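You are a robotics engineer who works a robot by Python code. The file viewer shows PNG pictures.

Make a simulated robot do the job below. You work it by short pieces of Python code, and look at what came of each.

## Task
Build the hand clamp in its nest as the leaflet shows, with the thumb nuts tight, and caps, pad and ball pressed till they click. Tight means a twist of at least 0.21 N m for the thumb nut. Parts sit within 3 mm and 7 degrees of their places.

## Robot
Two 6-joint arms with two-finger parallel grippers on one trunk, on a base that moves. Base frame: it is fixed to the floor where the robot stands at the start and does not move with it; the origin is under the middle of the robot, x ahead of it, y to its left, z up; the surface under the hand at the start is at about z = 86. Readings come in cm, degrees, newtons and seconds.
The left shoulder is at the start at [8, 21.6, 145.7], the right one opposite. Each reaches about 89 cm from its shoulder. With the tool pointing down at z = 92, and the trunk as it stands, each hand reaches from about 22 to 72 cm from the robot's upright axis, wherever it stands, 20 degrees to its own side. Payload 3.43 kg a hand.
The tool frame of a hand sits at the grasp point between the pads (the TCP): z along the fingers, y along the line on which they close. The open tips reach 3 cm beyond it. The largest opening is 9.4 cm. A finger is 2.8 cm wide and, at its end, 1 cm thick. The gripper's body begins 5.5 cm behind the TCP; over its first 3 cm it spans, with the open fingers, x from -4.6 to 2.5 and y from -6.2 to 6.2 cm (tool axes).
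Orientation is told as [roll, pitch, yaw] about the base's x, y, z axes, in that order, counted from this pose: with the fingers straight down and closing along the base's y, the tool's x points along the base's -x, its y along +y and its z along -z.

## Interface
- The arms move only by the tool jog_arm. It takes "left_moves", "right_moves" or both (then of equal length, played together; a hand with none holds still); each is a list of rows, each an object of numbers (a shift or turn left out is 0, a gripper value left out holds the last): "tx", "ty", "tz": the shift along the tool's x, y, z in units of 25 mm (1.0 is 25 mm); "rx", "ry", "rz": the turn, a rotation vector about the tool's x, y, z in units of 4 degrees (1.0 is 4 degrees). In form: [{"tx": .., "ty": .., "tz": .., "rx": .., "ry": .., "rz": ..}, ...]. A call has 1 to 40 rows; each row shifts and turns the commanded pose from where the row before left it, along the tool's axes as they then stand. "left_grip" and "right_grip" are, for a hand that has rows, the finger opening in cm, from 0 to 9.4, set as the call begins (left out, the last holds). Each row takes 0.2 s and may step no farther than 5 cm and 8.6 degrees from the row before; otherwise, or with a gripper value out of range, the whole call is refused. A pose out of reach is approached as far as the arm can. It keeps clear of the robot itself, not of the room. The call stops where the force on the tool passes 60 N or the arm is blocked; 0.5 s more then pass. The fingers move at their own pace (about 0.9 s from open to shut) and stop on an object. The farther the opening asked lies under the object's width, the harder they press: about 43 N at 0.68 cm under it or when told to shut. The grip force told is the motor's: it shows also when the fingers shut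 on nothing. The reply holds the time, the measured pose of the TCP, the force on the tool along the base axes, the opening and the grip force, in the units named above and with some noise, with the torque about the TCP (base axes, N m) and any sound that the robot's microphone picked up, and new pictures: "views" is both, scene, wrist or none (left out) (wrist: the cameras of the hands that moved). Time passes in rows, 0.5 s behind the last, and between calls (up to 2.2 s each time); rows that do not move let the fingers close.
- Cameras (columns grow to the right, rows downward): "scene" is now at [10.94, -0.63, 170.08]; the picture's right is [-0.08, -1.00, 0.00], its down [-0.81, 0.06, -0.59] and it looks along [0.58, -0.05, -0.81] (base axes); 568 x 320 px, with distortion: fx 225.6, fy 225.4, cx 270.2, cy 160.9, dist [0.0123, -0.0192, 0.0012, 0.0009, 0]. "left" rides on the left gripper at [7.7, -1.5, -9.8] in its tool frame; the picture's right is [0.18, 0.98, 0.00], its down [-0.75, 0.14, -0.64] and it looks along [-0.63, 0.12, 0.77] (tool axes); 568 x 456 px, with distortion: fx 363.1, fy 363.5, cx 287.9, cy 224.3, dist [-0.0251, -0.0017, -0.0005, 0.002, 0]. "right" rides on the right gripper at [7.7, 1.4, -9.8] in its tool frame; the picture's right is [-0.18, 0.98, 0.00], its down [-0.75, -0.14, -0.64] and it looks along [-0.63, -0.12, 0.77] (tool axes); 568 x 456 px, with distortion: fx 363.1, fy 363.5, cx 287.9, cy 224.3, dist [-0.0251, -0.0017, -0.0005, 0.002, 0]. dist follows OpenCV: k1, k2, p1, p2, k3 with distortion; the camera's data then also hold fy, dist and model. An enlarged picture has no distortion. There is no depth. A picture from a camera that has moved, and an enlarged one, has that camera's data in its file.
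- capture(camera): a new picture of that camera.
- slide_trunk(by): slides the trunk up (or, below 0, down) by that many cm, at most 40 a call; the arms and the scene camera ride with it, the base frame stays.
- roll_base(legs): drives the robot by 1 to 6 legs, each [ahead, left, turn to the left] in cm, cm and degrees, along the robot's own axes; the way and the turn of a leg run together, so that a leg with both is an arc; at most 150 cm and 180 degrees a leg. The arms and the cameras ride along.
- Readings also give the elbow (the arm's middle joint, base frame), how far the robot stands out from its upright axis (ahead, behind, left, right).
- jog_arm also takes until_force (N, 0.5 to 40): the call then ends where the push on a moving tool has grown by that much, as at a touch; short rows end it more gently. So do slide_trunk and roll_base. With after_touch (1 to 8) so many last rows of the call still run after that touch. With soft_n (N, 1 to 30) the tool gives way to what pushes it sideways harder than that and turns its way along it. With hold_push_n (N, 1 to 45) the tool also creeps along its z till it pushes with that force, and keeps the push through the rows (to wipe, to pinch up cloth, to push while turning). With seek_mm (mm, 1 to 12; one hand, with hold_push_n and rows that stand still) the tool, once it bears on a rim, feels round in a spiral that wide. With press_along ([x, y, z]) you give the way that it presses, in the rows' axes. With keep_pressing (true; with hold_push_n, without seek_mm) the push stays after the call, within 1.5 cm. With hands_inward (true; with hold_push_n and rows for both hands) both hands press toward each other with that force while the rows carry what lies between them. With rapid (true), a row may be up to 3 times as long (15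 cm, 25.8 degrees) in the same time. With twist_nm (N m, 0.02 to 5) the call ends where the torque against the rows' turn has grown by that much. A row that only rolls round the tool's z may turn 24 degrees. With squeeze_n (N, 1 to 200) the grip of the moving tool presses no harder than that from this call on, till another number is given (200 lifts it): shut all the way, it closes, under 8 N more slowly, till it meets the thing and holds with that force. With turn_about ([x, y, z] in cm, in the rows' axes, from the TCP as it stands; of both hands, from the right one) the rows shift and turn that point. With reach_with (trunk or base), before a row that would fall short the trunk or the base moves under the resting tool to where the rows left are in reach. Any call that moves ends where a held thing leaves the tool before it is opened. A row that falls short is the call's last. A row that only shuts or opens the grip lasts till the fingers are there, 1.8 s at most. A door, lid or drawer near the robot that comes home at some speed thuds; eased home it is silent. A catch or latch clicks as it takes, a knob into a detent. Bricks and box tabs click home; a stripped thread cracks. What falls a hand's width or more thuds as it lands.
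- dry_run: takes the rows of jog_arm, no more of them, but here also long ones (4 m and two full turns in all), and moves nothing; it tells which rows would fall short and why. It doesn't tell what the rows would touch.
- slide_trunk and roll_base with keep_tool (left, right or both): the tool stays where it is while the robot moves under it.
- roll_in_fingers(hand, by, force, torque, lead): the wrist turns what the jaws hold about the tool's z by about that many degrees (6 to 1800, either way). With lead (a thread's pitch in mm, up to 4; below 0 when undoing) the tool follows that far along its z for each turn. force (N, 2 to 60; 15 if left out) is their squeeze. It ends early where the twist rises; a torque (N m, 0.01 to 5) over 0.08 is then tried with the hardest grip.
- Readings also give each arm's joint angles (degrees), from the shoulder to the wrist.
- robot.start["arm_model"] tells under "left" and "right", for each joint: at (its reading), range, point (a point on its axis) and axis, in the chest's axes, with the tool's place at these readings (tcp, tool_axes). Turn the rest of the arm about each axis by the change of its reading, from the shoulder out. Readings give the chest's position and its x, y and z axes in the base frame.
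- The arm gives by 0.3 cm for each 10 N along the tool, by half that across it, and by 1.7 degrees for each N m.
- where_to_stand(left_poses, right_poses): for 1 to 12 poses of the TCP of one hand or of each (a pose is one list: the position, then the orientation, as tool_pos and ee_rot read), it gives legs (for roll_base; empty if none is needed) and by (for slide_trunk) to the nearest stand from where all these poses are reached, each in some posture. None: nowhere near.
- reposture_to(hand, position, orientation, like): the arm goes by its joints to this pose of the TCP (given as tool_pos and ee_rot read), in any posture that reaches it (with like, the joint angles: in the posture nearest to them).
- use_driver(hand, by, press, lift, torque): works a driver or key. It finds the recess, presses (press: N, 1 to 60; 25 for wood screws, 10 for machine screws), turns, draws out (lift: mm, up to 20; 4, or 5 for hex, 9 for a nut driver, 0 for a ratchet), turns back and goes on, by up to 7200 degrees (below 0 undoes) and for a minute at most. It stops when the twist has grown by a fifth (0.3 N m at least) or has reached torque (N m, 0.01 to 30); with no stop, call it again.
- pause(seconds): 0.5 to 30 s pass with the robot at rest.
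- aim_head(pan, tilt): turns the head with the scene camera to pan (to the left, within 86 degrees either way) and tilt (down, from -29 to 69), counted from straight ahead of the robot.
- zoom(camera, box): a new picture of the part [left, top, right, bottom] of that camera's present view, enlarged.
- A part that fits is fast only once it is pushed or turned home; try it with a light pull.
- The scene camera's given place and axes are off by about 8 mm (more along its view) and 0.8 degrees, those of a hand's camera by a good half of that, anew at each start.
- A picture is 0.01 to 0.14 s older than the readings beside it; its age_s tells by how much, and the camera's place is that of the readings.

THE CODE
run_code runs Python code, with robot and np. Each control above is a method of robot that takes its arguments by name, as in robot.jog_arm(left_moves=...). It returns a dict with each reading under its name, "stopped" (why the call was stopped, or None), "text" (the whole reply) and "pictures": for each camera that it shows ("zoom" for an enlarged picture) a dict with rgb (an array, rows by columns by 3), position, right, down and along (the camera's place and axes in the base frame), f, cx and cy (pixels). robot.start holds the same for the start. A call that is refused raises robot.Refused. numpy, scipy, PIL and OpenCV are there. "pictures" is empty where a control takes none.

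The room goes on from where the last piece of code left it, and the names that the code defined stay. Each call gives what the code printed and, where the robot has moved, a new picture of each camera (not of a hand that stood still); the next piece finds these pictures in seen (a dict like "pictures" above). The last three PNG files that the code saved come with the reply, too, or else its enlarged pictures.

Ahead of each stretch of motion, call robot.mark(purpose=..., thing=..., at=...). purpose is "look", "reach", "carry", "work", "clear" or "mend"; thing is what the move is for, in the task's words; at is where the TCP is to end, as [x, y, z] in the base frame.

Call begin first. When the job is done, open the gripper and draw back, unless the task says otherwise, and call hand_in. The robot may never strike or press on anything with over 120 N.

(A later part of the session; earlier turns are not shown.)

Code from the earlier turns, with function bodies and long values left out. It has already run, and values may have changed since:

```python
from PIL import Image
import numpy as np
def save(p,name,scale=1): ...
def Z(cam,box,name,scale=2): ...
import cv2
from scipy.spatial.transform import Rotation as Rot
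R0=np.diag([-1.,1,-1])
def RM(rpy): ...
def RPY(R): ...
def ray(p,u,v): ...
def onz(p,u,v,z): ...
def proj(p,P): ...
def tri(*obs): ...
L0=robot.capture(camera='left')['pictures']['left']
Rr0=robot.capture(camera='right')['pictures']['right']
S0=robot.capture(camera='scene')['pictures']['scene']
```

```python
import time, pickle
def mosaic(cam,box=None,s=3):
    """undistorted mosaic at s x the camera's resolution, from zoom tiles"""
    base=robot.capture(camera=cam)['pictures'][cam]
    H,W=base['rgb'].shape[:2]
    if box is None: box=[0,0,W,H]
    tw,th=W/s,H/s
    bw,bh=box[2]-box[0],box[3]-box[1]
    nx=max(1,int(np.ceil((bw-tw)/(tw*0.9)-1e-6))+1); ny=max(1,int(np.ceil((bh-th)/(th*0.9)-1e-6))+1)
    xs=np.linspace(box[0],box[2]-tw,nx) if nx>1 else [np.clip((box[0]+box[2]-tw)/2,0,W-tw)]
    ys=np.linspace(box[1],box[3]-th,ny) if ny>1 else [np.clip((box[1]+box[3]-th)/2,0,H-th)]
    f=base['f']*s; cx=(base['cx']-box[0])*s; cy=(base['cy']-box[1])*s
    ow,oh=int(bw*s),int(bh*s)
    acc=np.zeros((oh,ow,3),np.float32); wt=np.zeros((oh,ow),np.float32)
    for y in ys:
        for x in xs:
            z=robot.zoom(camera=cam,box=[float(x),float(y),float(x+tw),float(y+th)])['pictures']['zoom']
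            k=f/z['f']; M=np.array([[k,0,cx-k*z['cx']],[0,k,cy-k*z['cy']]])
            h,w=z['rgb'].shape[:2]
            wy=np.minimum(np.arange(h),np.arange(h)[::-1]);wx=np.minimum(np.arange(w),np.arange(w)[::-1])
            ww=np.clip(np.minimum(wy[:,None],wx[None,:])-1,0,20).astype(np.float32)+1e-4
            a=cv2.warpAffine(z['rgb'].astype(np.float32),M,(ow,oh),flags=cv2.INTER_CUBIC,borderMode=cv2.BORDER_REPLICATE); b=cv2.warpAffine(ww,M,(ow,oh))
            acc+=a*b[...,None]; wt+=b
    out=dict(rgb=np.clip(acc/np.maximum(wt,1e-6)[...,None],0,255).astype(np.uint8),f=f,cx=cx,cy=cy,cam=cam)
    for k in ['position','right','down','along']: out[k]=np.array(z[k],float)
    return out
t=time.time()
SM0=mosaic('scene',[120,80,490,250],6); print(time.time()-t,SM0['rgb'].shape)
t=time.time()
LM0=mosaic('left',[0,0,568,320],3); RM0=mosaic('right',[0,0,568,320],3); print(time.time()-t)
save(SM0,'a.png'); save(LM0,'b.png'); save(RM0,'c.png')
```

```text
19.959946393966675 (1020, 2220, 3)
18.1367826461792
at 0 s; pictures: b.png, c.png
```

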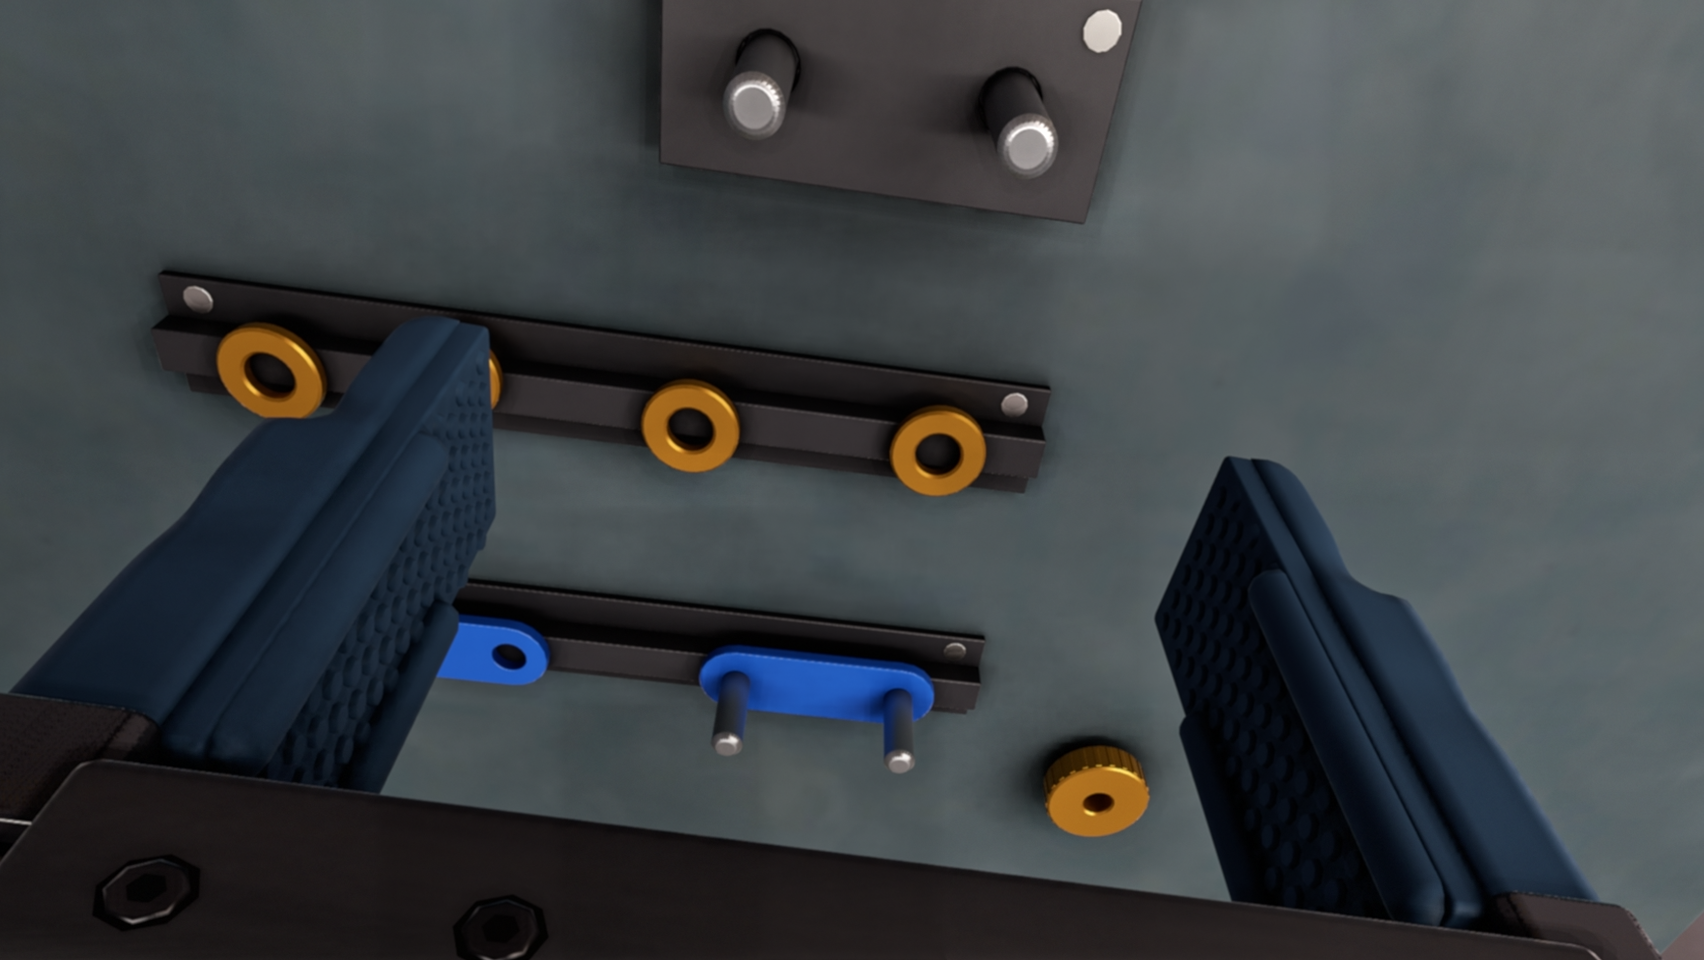

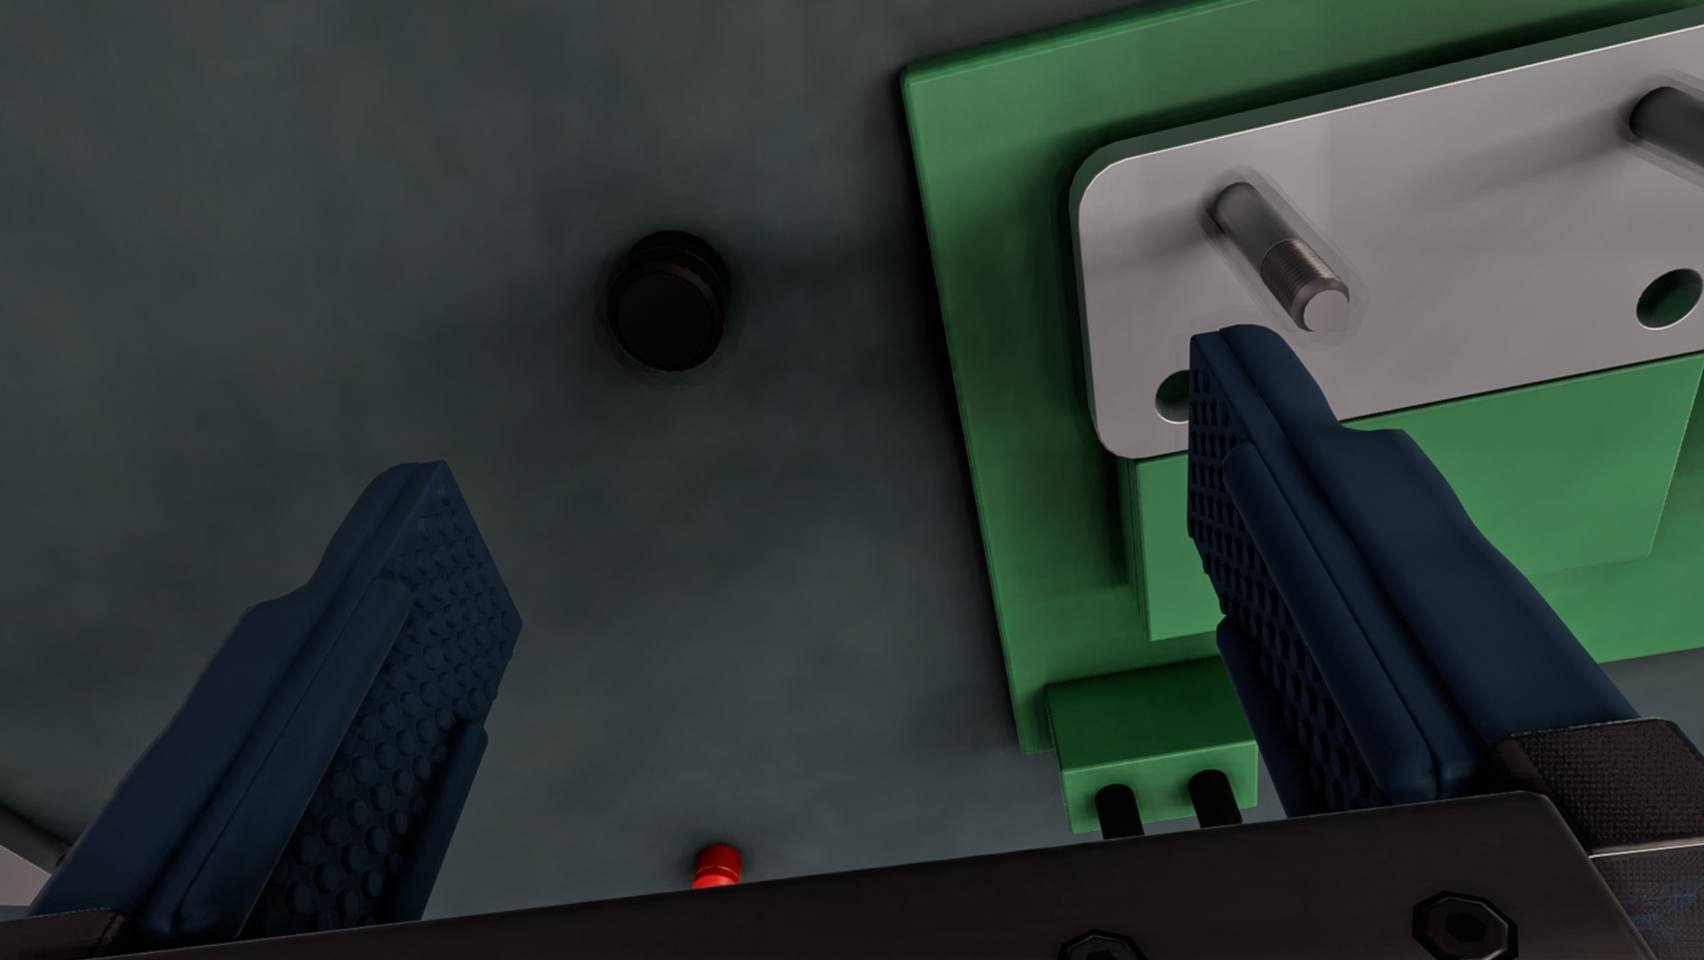

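```python
from PIL import ImageDraw
def show(p,name,box=None,scale=1,gamma=0.7,grid=None,pts=None,polys=None):
    im=p['rgb']
    H,W=im.shape[:2]
    if box is None: box=[0,0,W,H]
    box=[int(round(b)) for b in box]
    im=(255*(im/255.)**gamma).astype(np.uint8)
    I=Image.fromarray(im).crop(box)
    I=I.resize((int(I.width*scale),int(I.height*scale)),Image.BICUBIC)
    d=ImageDraw.Draw(I)
    T=lambda u,v:((u+0.5-box[0])*scale-0.5,(v+0.5-box[1])*scale-0.5)
    if grid:
        for x in range(-(-box[0]//grid)*grid,box[2],grid):
            X=T(x,0)[0]; d.line([X,0,X,8],fill=(255,255,0)); d.text((X+2,8),str(x),fill=(255,255,0))
            for y in range(-(-box[1]//grid)*grid,box[3],grid):
                Y=T(0,y)[1]; d.line([X-2,Y,X+2,Y],fill=(255,255,0)); d.line([X,Y-2,X,Y+2],fill=(255,255,0))
        for y in range(-(-box[1]//grid)*grid,box[3],grid):
            Y=T(0,y)[1]; d.line([0,Y,8,Y],fill=(255,255,0)); d.text((10,Y-5),str(y),fill=(255,255,0))
    if pts is not None:
        for u,v in pts:
            X,Y=T(u,v); d.line([X-5,Y,X+5,Y],fill=(255,0,255)); d.line([X,Y-5,X,Y+5],fill=(255,0,255))
    if polys is not None:
        cols=[(255,0,255),(0,255,255),(255,255,0),(255,60,60),(0,255,0)]
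        for i,pl in enumerate(polys):
            d.line([T(u,v) for u,v in pl],fill=cols[i%len(cols)] if len(polys)<6 else cols[0])
    I.save(name)
show(SM0,'a.png',[200,380,900,900],2,grid=100)
show(SM0,'b.png',[900,380,1500,800],2.5,grid=100)
show(SM0,'c.png',[900,80,1900,600],1.6,grid=100)
```

```text
at 0 s; pictures: a.png, b.png, c.png
```

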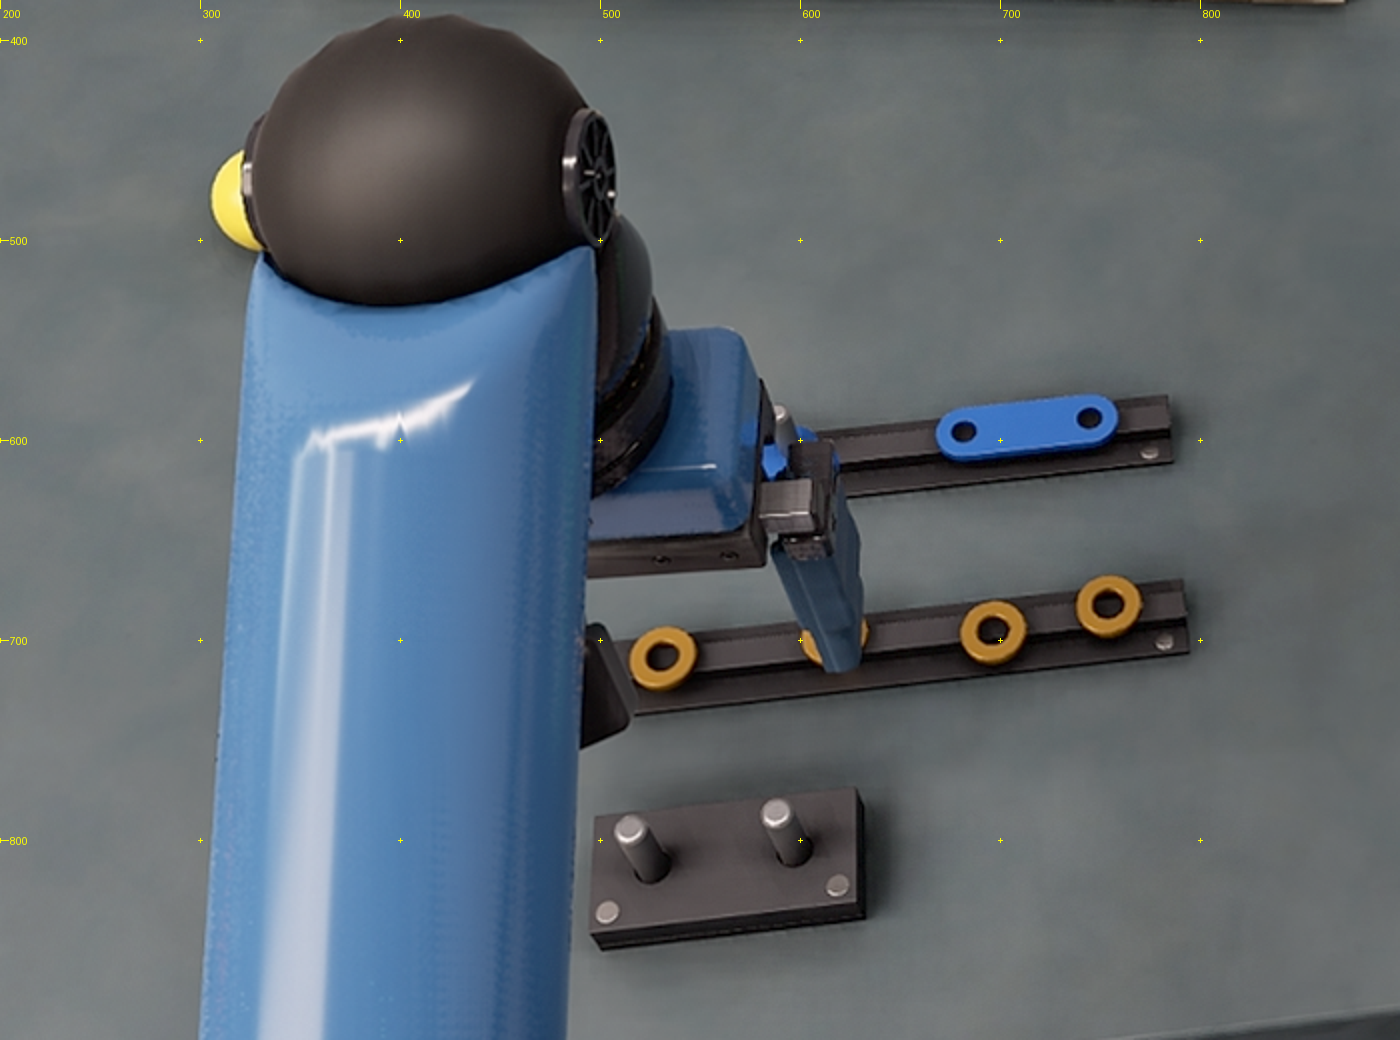

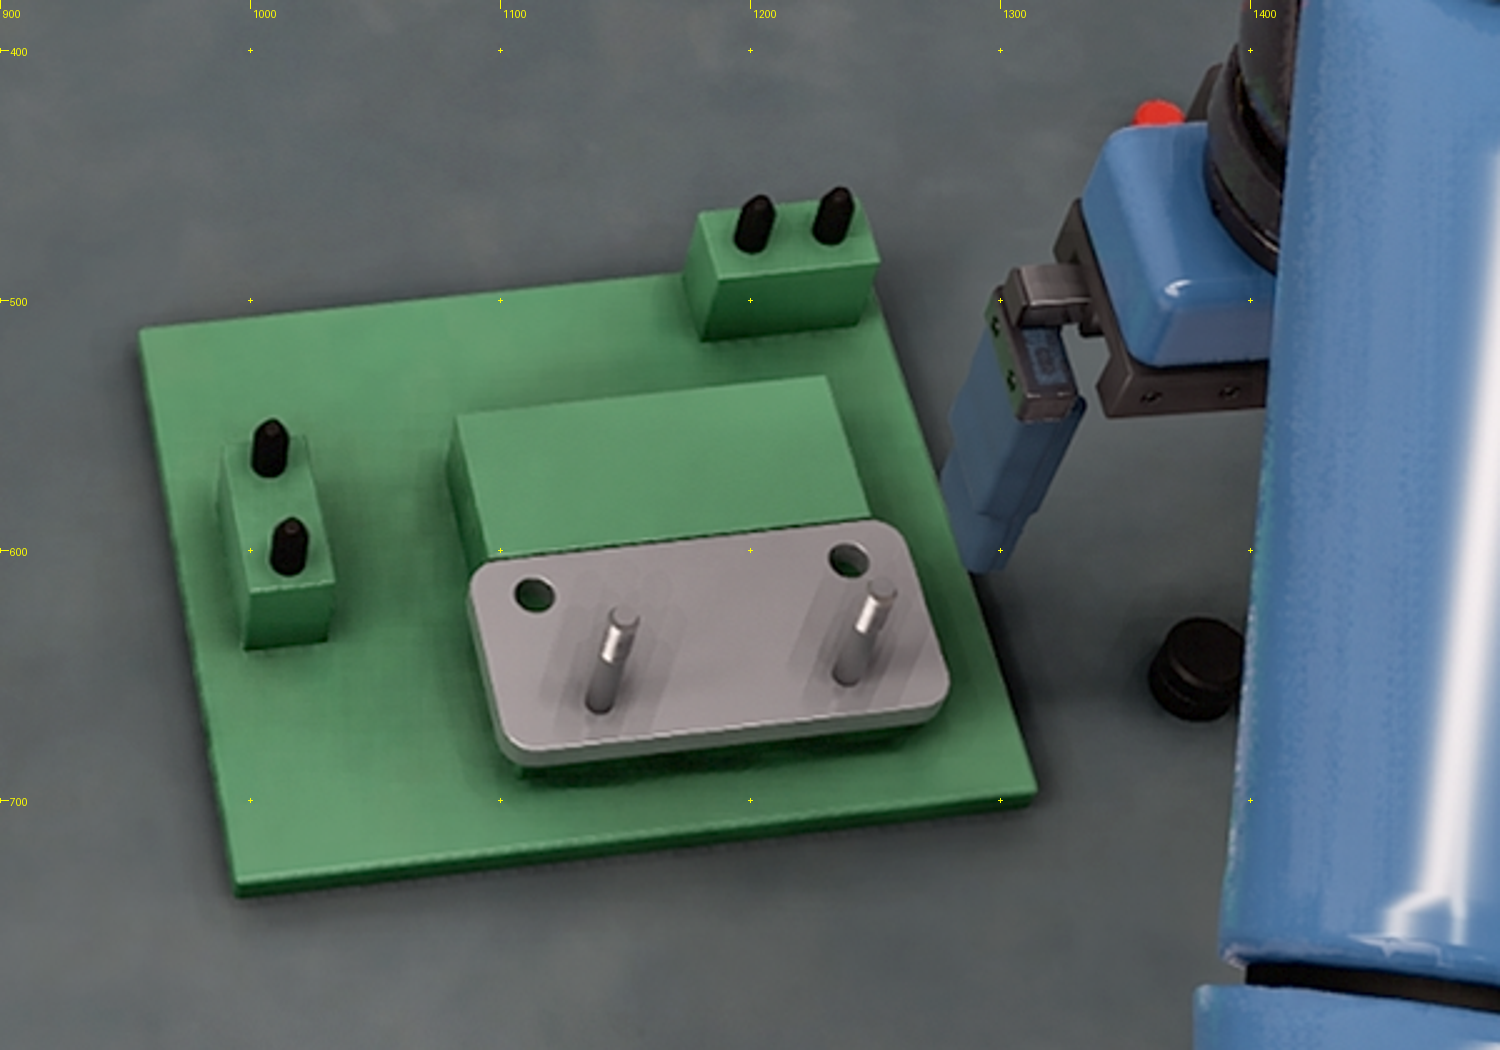

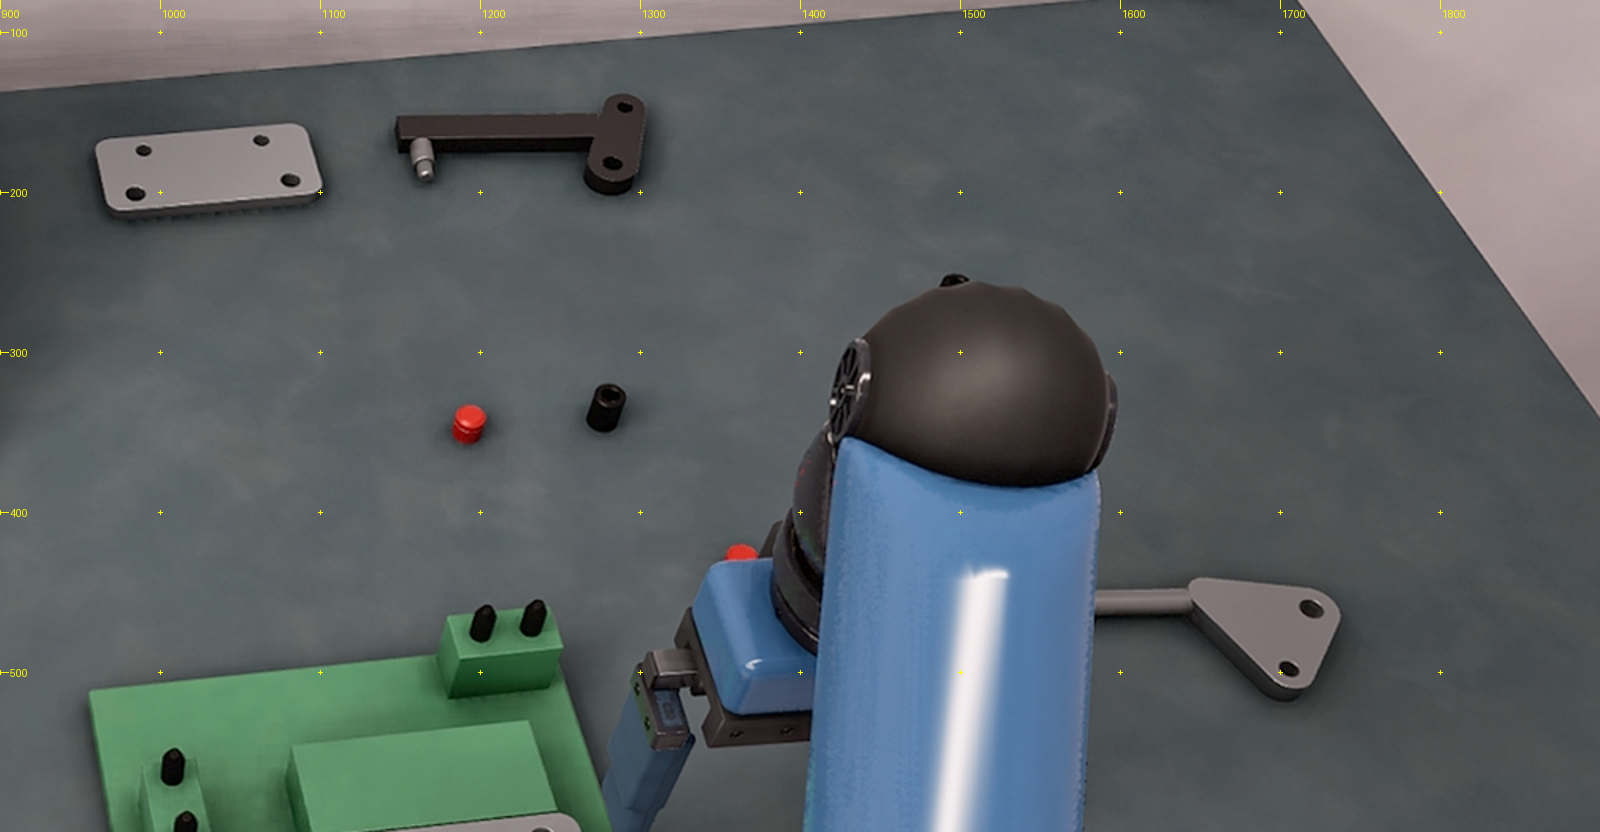

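```python
A=lambda X,Y:(200+X/2,380+Y/2); B=lambda X,Y:(900+X/2.5,380+Y/2.5); C=lambda X,Y:(900+X/1.6,80+Y/1.6)
for n,s,l in [('pinL',A(631,829),(1027,147)),('pinR',A(776,812),(755,105)),('w1',A(663,657),(937,452)),('w4',A(1109,605),(270,371)),('uplink hole',A(964,431),(508,656)),('rivet',A(607,911),(1102,31)),('rail rivet',A(1164,641),(198,298)),('rail corner',A(1189,654),(162,271)),('linkpin',A(781,410),(727,745))]:
    print(n,tri((SM0,*s),(LM0,*l)))
for n,s,l in [('studR',B(883,588),(1327,310)),('holeL',B(534,594),(1669,298)),('nest near right',B(1037,791),(905,80)),('block far R',B(826,376),(1150,640)),('block far L',B(456,415),(1648,555)),('post',B(879,263),(1062,770)),('pad',B(1205,655),(665,318)),('cap',B(1158,112),(715,885))]:
    print(n,tri((SM0,*s),(RM0,*l)))
for n,s,z in [('cover',C(208,168),86.6),('arm big',C(612,162),87.2),('arm small',C(625,106),87.2),('arm end',C(398,126),87.2),('cap',C(470,415),87.5),('spacer',C(610,394),88),('spacer2',C(955,282),88),('h big',C(1311,608),87),('h small',C(1289,668),87),('ball',A(262,200),88)]:
    print(n,onz(SM0,*s,z))
print(onz(LM0,1098,802,87.2))
```

```text
pinL (array([ 41.768,  18.503, 100.848]), [0.633, 0.633])
pinR (array([44.017, 15.995, 94.582]), [1.132, 1.132])
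w1 (array([56.272, 22.631, 80.491]), [1.277, 1.277])
w4 (array([53.9  ,  5.932, 86.531]), [1.281, 1.281])
uplink hole (array([63.262, 10.945, 84.076]), [0.984, 0.984])
rivet (array([41.302, 19.869, 96.825]), [0.431, 0.431])
rail rivet (array([52.709,  4.218, 85.893]), [1.284, 1.284])
rail corner (array([52.284,  3.416, 85.681]), [1.263, 1.263])
linkpin (array([65.738, 17.97 , 83.442]), [0.524, 0.524])
studR (array([ 51.31 , -26.254,  95.762]), [1.255, 1.255])
holeL (array([ 54.563, -18.486,  90.86 ]), [1.294, 1.294])
nest near right (array([ 48.056, -31.012,  91.239]), [1.089, 1.089])
block far R (array([ 62.127, -27.989,  89.188]), [1.212, 1.212])
block far L (array([ 60.856, -17.153,  90.296]), [1.234, 1.234])
post (array([ 66.83 , -30.581,  88.36 ]), [1.044, 1.044])
pad (array([ 49.205, -34.454,  95.999]), [1.093, 1.093])
cap (array([ 79.848, -45.458,  78.976]), [0.374, 0.374])
cover [103.879 -19.664  86.6  ]
arm big [101.918 -42.327  87.2  ]
arm small [106.552 -44.235  87.2  ]
arm end [105.871 -30.849  87.2  ]
cap [ 83.402 -30.311  87.5  ]
spacer [ 83.823 -37.566  88.   ]
spacer2 [ 90.315 -57.869  88.   ]
h big [ 68.421 -68.21   87.   ]
h small [ 65.076 -65.651  87.   ]
ball [74.081 37.356 88.   ]
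[61.932 28.795 87.2  ]
at 0 s; pictures: none, as the robot has not moved
```

```python
for h in ['left','right']:
    for i in range(2):
        r=robot.capture(camera=h); p=r['pictures'][h]
        if i==0: print(r.keys(), r['text'])
        P=np.array(robot.start[h+'_tool_pos']); R=RM(robot.start[h+'_ee_rot'])
        print(h,P,p['position'],R.T@(p['position']-P),R.T@p['right'],R.T@p['down'],R.T@p['along'])
    p=robot.start['pictures'][h]; print(p['position'])
print(LM0['position'],RM0['position'])
print([m for m in dir(robot) if not m.startswith('_')])
LM0f=mosaic('left',None,3); RM0f=mosaic('right',None,3)
show(LM0f,'a.png',None,0.9,0.5,grid=100); show(RM0f,'b.png',None,0.9,0.5,grid=100)
```

```text
dict_keys(['stopped', 'text', 'taken', 'pictures']) taken
left [47.29 18.85 99.97] [ 39.55  17.45 109.84] [ 7.703 -1.414 -9.897] [ 0.184  0.983 -0.001] [-0.755  0.14  -0.64 ] [-0.629  0.119  0.768]
left [47.29 18.85 99.97] [ 39.55  17.45 109.84] [ 7.703 -1.414 -9.897] [ 0.184  0.983 -0.001] [-0.755  0.14  -0.64 ] [-0.629  0.119  0.768]
[ 39.55  17.45 109.84]
dict_keys(['stopped', 'text', 'taken', 'pictures']) taken
right [ 51.27 -33.    99.96] [ 43.36 -31.57 109.83] [ 7.91   1.447 -9.867] [-0.184  0.983  0.003] [-0.753 -0.139 -0.643] [-0.631 -0.12   0.766]
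right [ 51.27 -33.    99.96] [ 43.36 -31.57 109.83] [ 7.91   1.447 -9.867] [-0.184  0.983  0.003] [-0.753 -0.139 -0.643] [-0.631 -0.12   0.766]
[ 43.36 -31.57 109.83]
[ 39.55  17.45 109.84] [ 43.36 -31.57 109.83]
['Refused', 'start']
at 0 s; pictures: a.png, b.png
```

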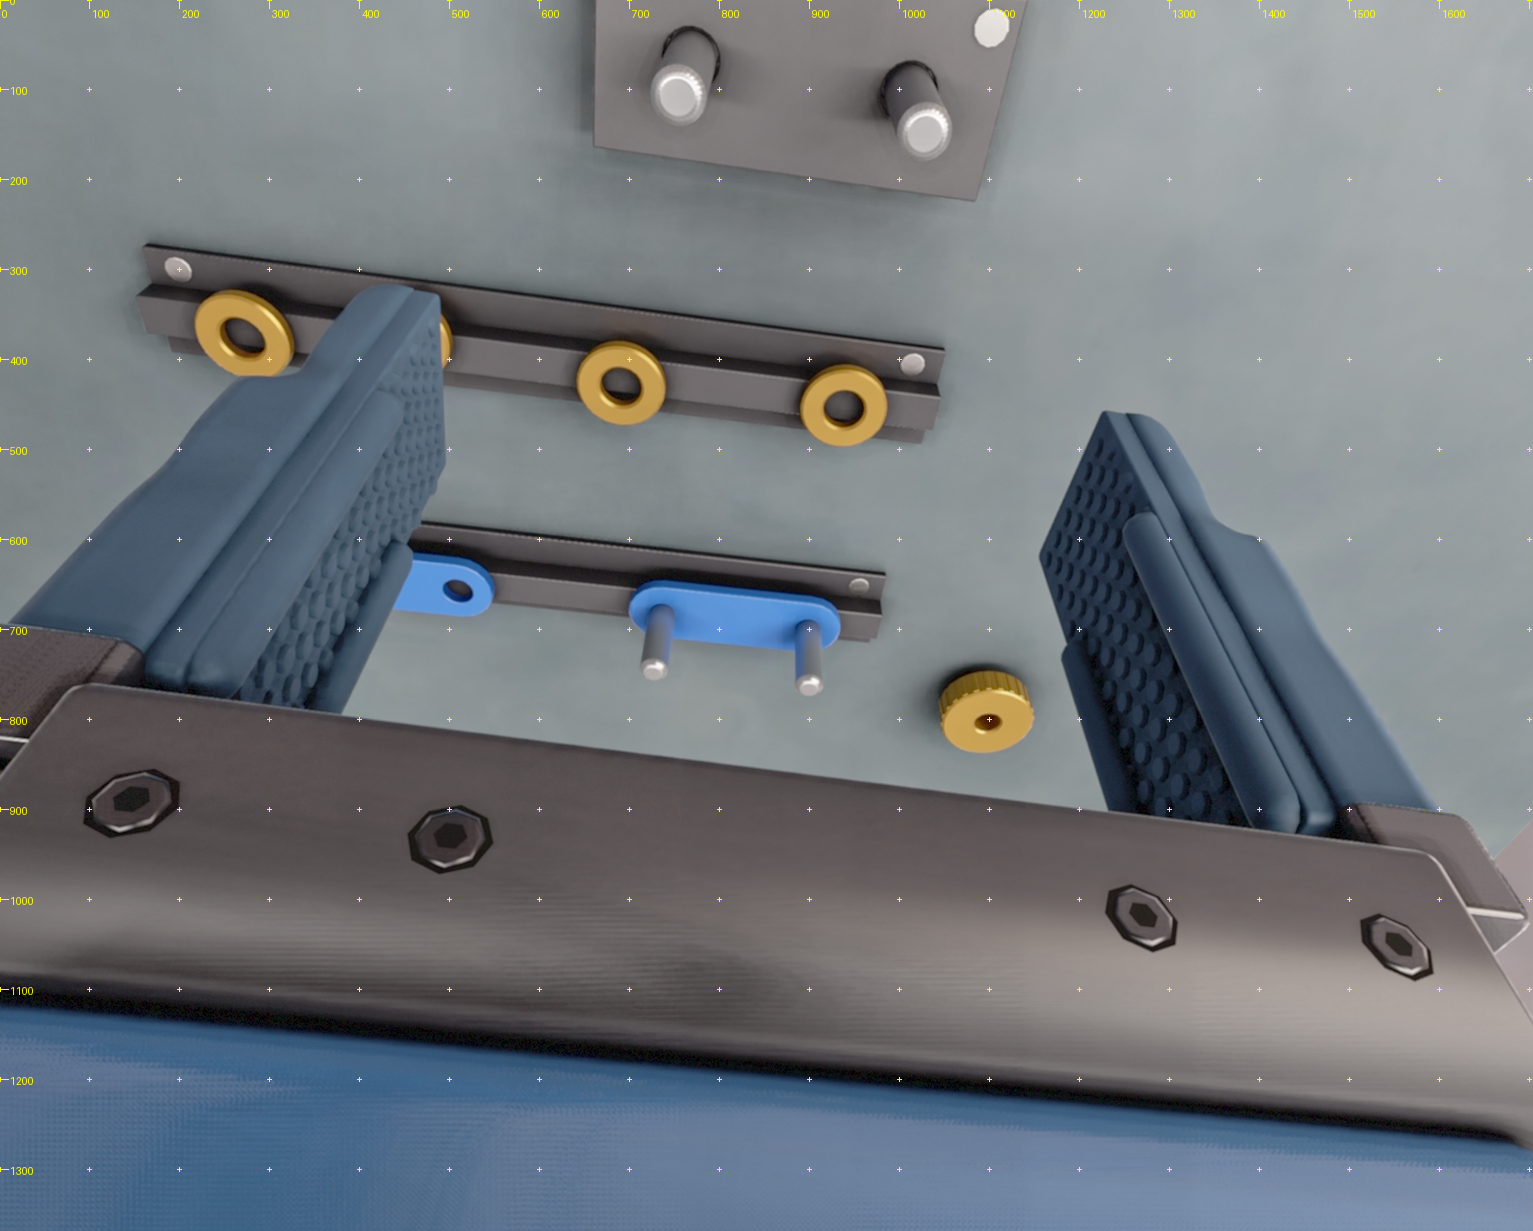

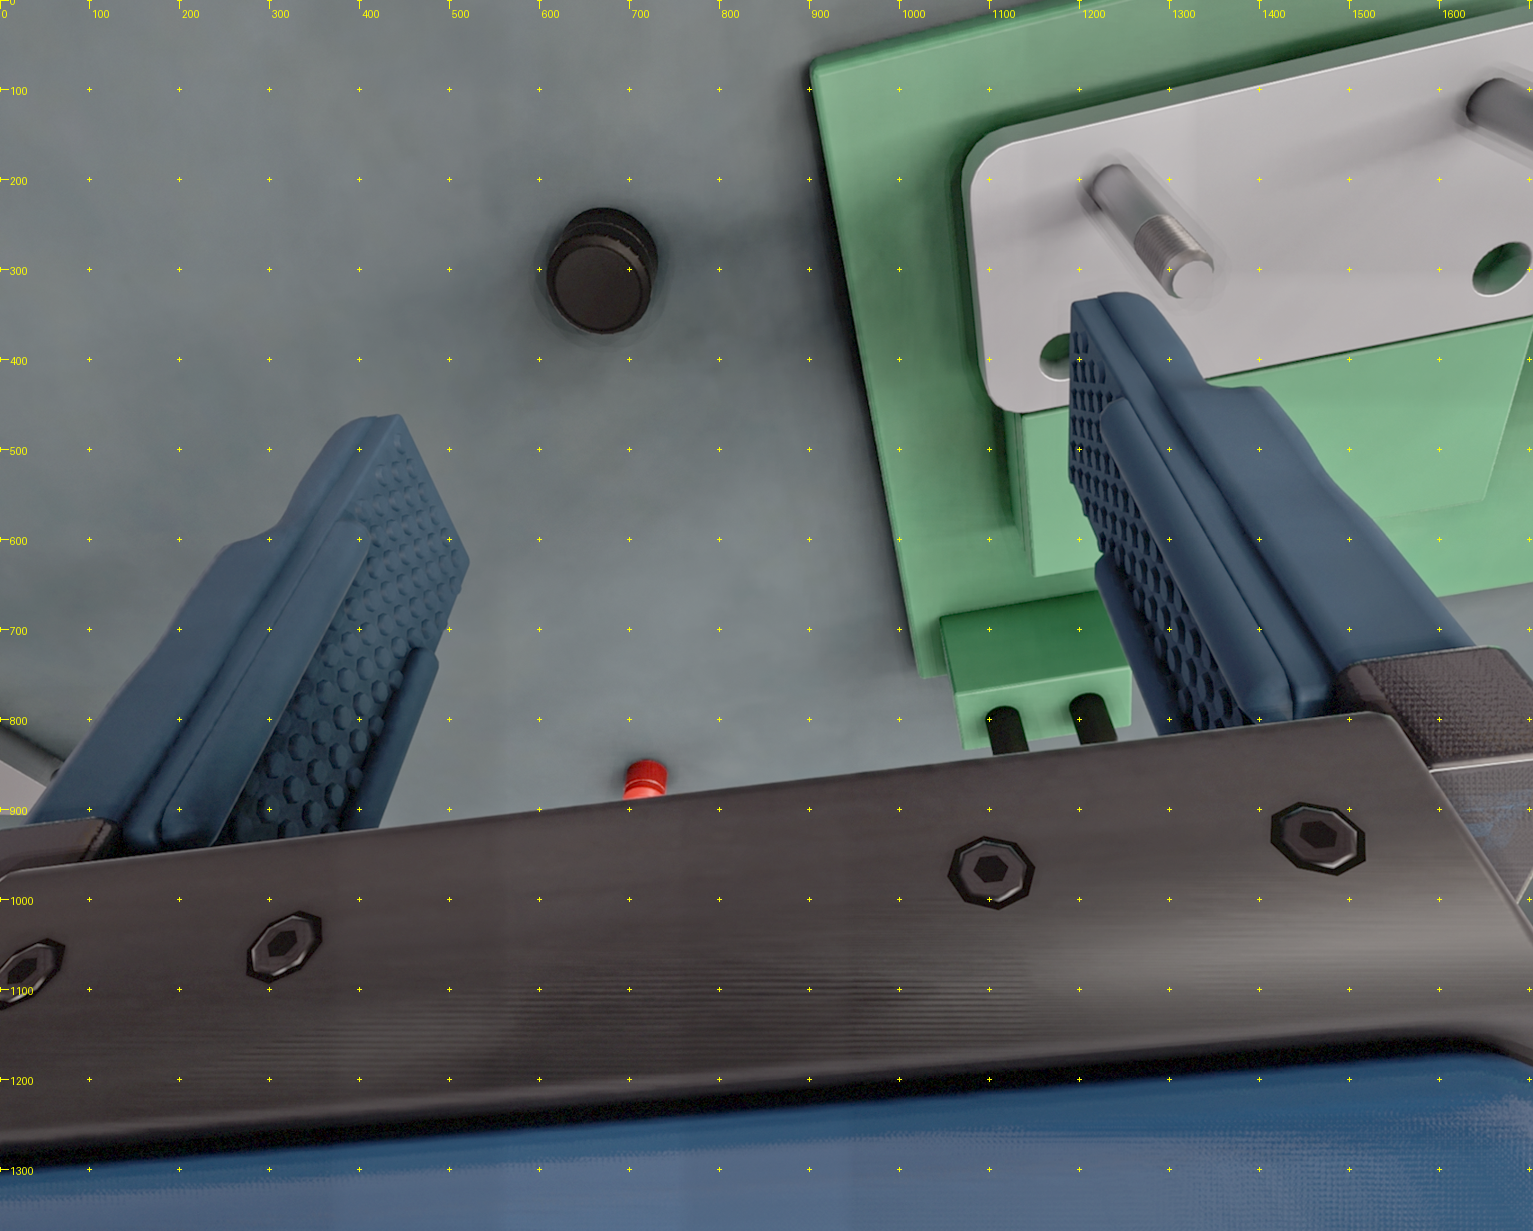

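```python
def sheet(items,name,half=30,scale=5,gamma=0.5,cols=4):
    """items: list of (p,u,v); crops centred on (u,v) with cross, ticks each 10 px"""
    S=2*half*scale; rows=-(-len(items)//cols)
    out=Image.new('RGB',(cols*S,rows*S))
    for i,(p,u,v) in enumerate(items):
        M=np.array([[scale,0,S/2-scale*u],[0,scale,S/2-scale*v]],float)
        im=cv2.warpAffine(p['rgb'],M,(S,S),flags=cv2.INTER_CUBIC).astype(float)
        im=(im/255.)**gamma; lo,hi=np.percentile(im,[0.5,99.5]); im=np.clip((im-lo)/(hi-lo+1e-6),0,1)
        I=Image.fromarray((255*im).astype(np.uint8)); d=ImageDraw.Draw(I)
        c=S/2
        for a,b in [(-12,-3),(3,12)]:
            d.line([c+a,c,c+b,c],fill=(255,0,255)); d.line([c,c+a,c,c+b],fill=(255,0,255))
        for k in range(-(half//10)*10,half+1,10):
            d.line([c+k*scale,0,c+k*scale,6],fill=(255,255,0)); d.line([0,c+k*scale,6,c+k*scale],fill=(255,255,0))
        d.text((10,8),f'{i}: {u:.1f},{v:.1f}',fill=(255,255,0)); d.rectangle([0,0,S-1,S-1],outline=(0,0,0))
        out.paste(I,((i%cols)*S,(i//cols)*S))
    out.save(name)
gL={'tA+':(1228,457),'tB+':(1155,618),'tA-':(488,327),'tB-':(495,518),'b1':(146,888),'b2':(500,929),'b3':(1270,1019),'b4':(1554,1051)}
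gR={'tA+':(1191,336),'tB+':(1188,530),'tA-':(444,461),'tB-':(522,624),'b1':(24,1081),'b2':(314,1049),'b3':(1101,966),'b4':(1465,927)}
sheet([(LM0f,*v) for v in gL.values()]+[(RM0f,*v) for v in gR.values()],'a.png')
```

```text
at 0 s; pictures: a.png
```

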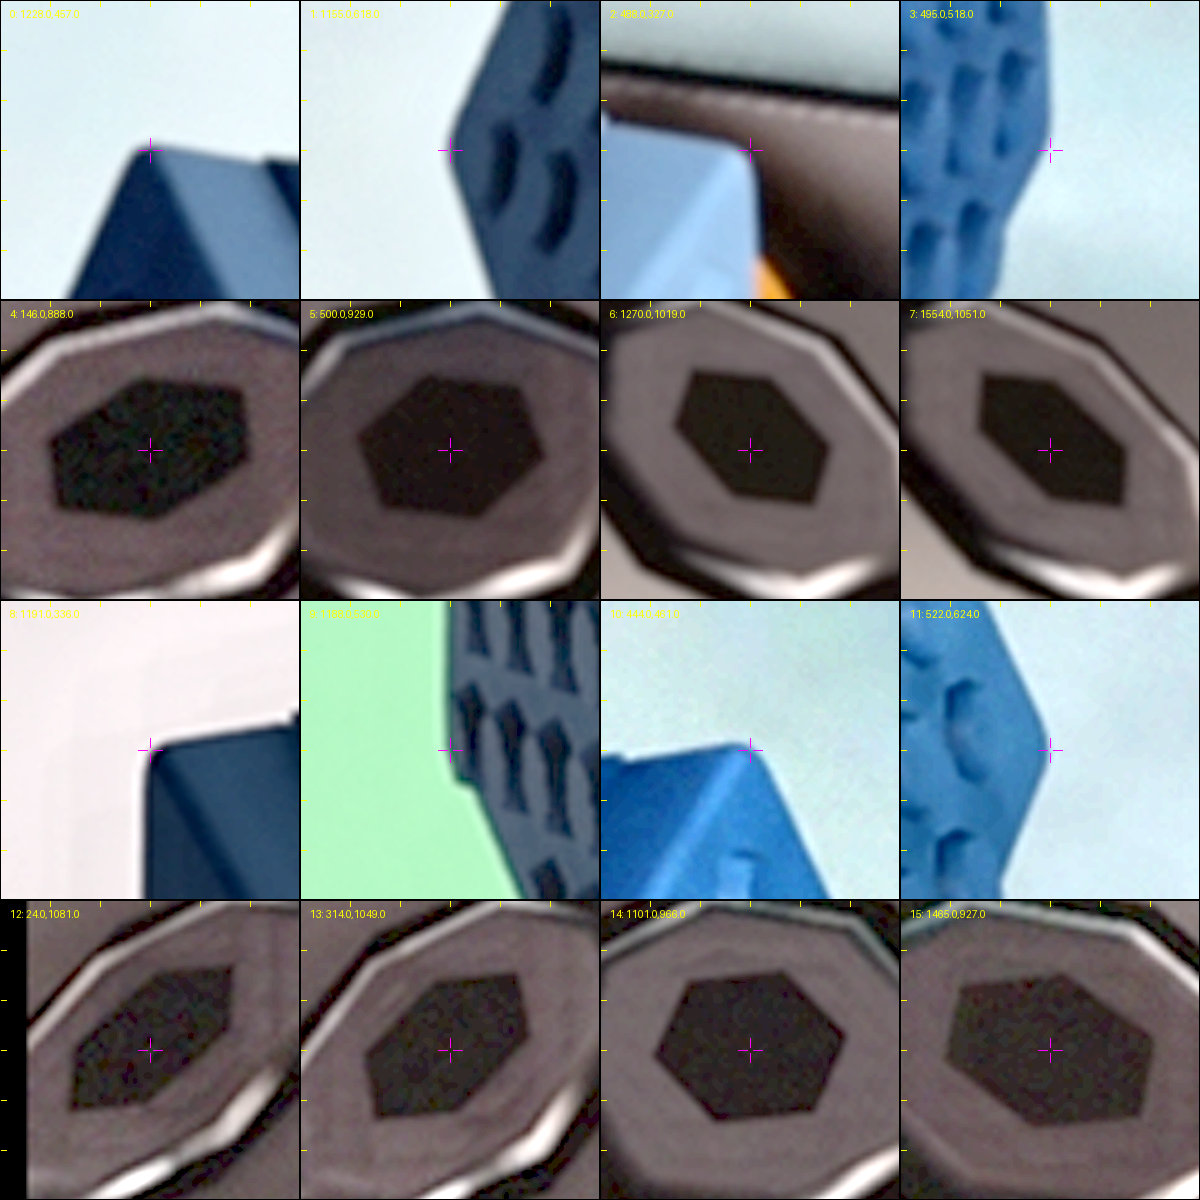

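```python
gL={'tA+':(1226.5,456),'tB+':(1154.5,617),'tA-':(488.5,326),'tB-':(495.5,514),'b1':(146,887.6),'b2':(500.2,928.3),'b3':(1270.4,1016.5),'b4':(1554.4,1049)}
gR={'tA+':(1190.5,335),'tB+':(1187.5,526),'tA-':(444,459.5),'tB-':(522,623),'b1':(24.4,1078.5),'b2':(313.4,1048.2),'b3':(1100.8,965.2),'b4':(1465,927)}
sL=[('pinL',A(631,829),(1027,147)),('pinR',A(776,812),(755,105)),('w1',A(663,657),(937,452)),('w4',A(1109,605),(270,371)),('uh',A(964,431),(508,656)),('riv1',A(607,911),(1102,31)),('riv2',A(1164,641),(198,298)),('lp',A(781,410),(727,745))]
sR=[('studR',B(883,588),(1327,310)),('holeL',B(534,594),(1669,298)),('nestNR',B(1037,791),(905,80)),('blkFR',B(826,376),(1150,640)),('blkFL',B(456,415),(1648,555)),('postNR',B(879,263),(1062,770)),('postNRb',B(857,325),(1045,686)),('holeR',B(848,560),(1183,395))]
it=[]
for n,s,l in sL: it+=[(SM0,*s)]
for n,s,l in sR: it+=[(SM0,*s)]
it+=[(SM0,*A(661,559)),(SM0,*A(729,554)),(SM0,*B(1151,398)),(SM0,*B(1229,391))]
sheet(it,'a.png',half=15,scale=10,cols=5,gamma=0.7)
it=[]
for n,s,l in sL: it+=[(LM0f,*l)]
for n,s,l in sR: it+=[(RM0f,*l)]
sheet(it,'b.png',half=50,scale=3,cols=4,gamma=0.7)
```

```text
at 0 s; pictures: a.png, b.png
```

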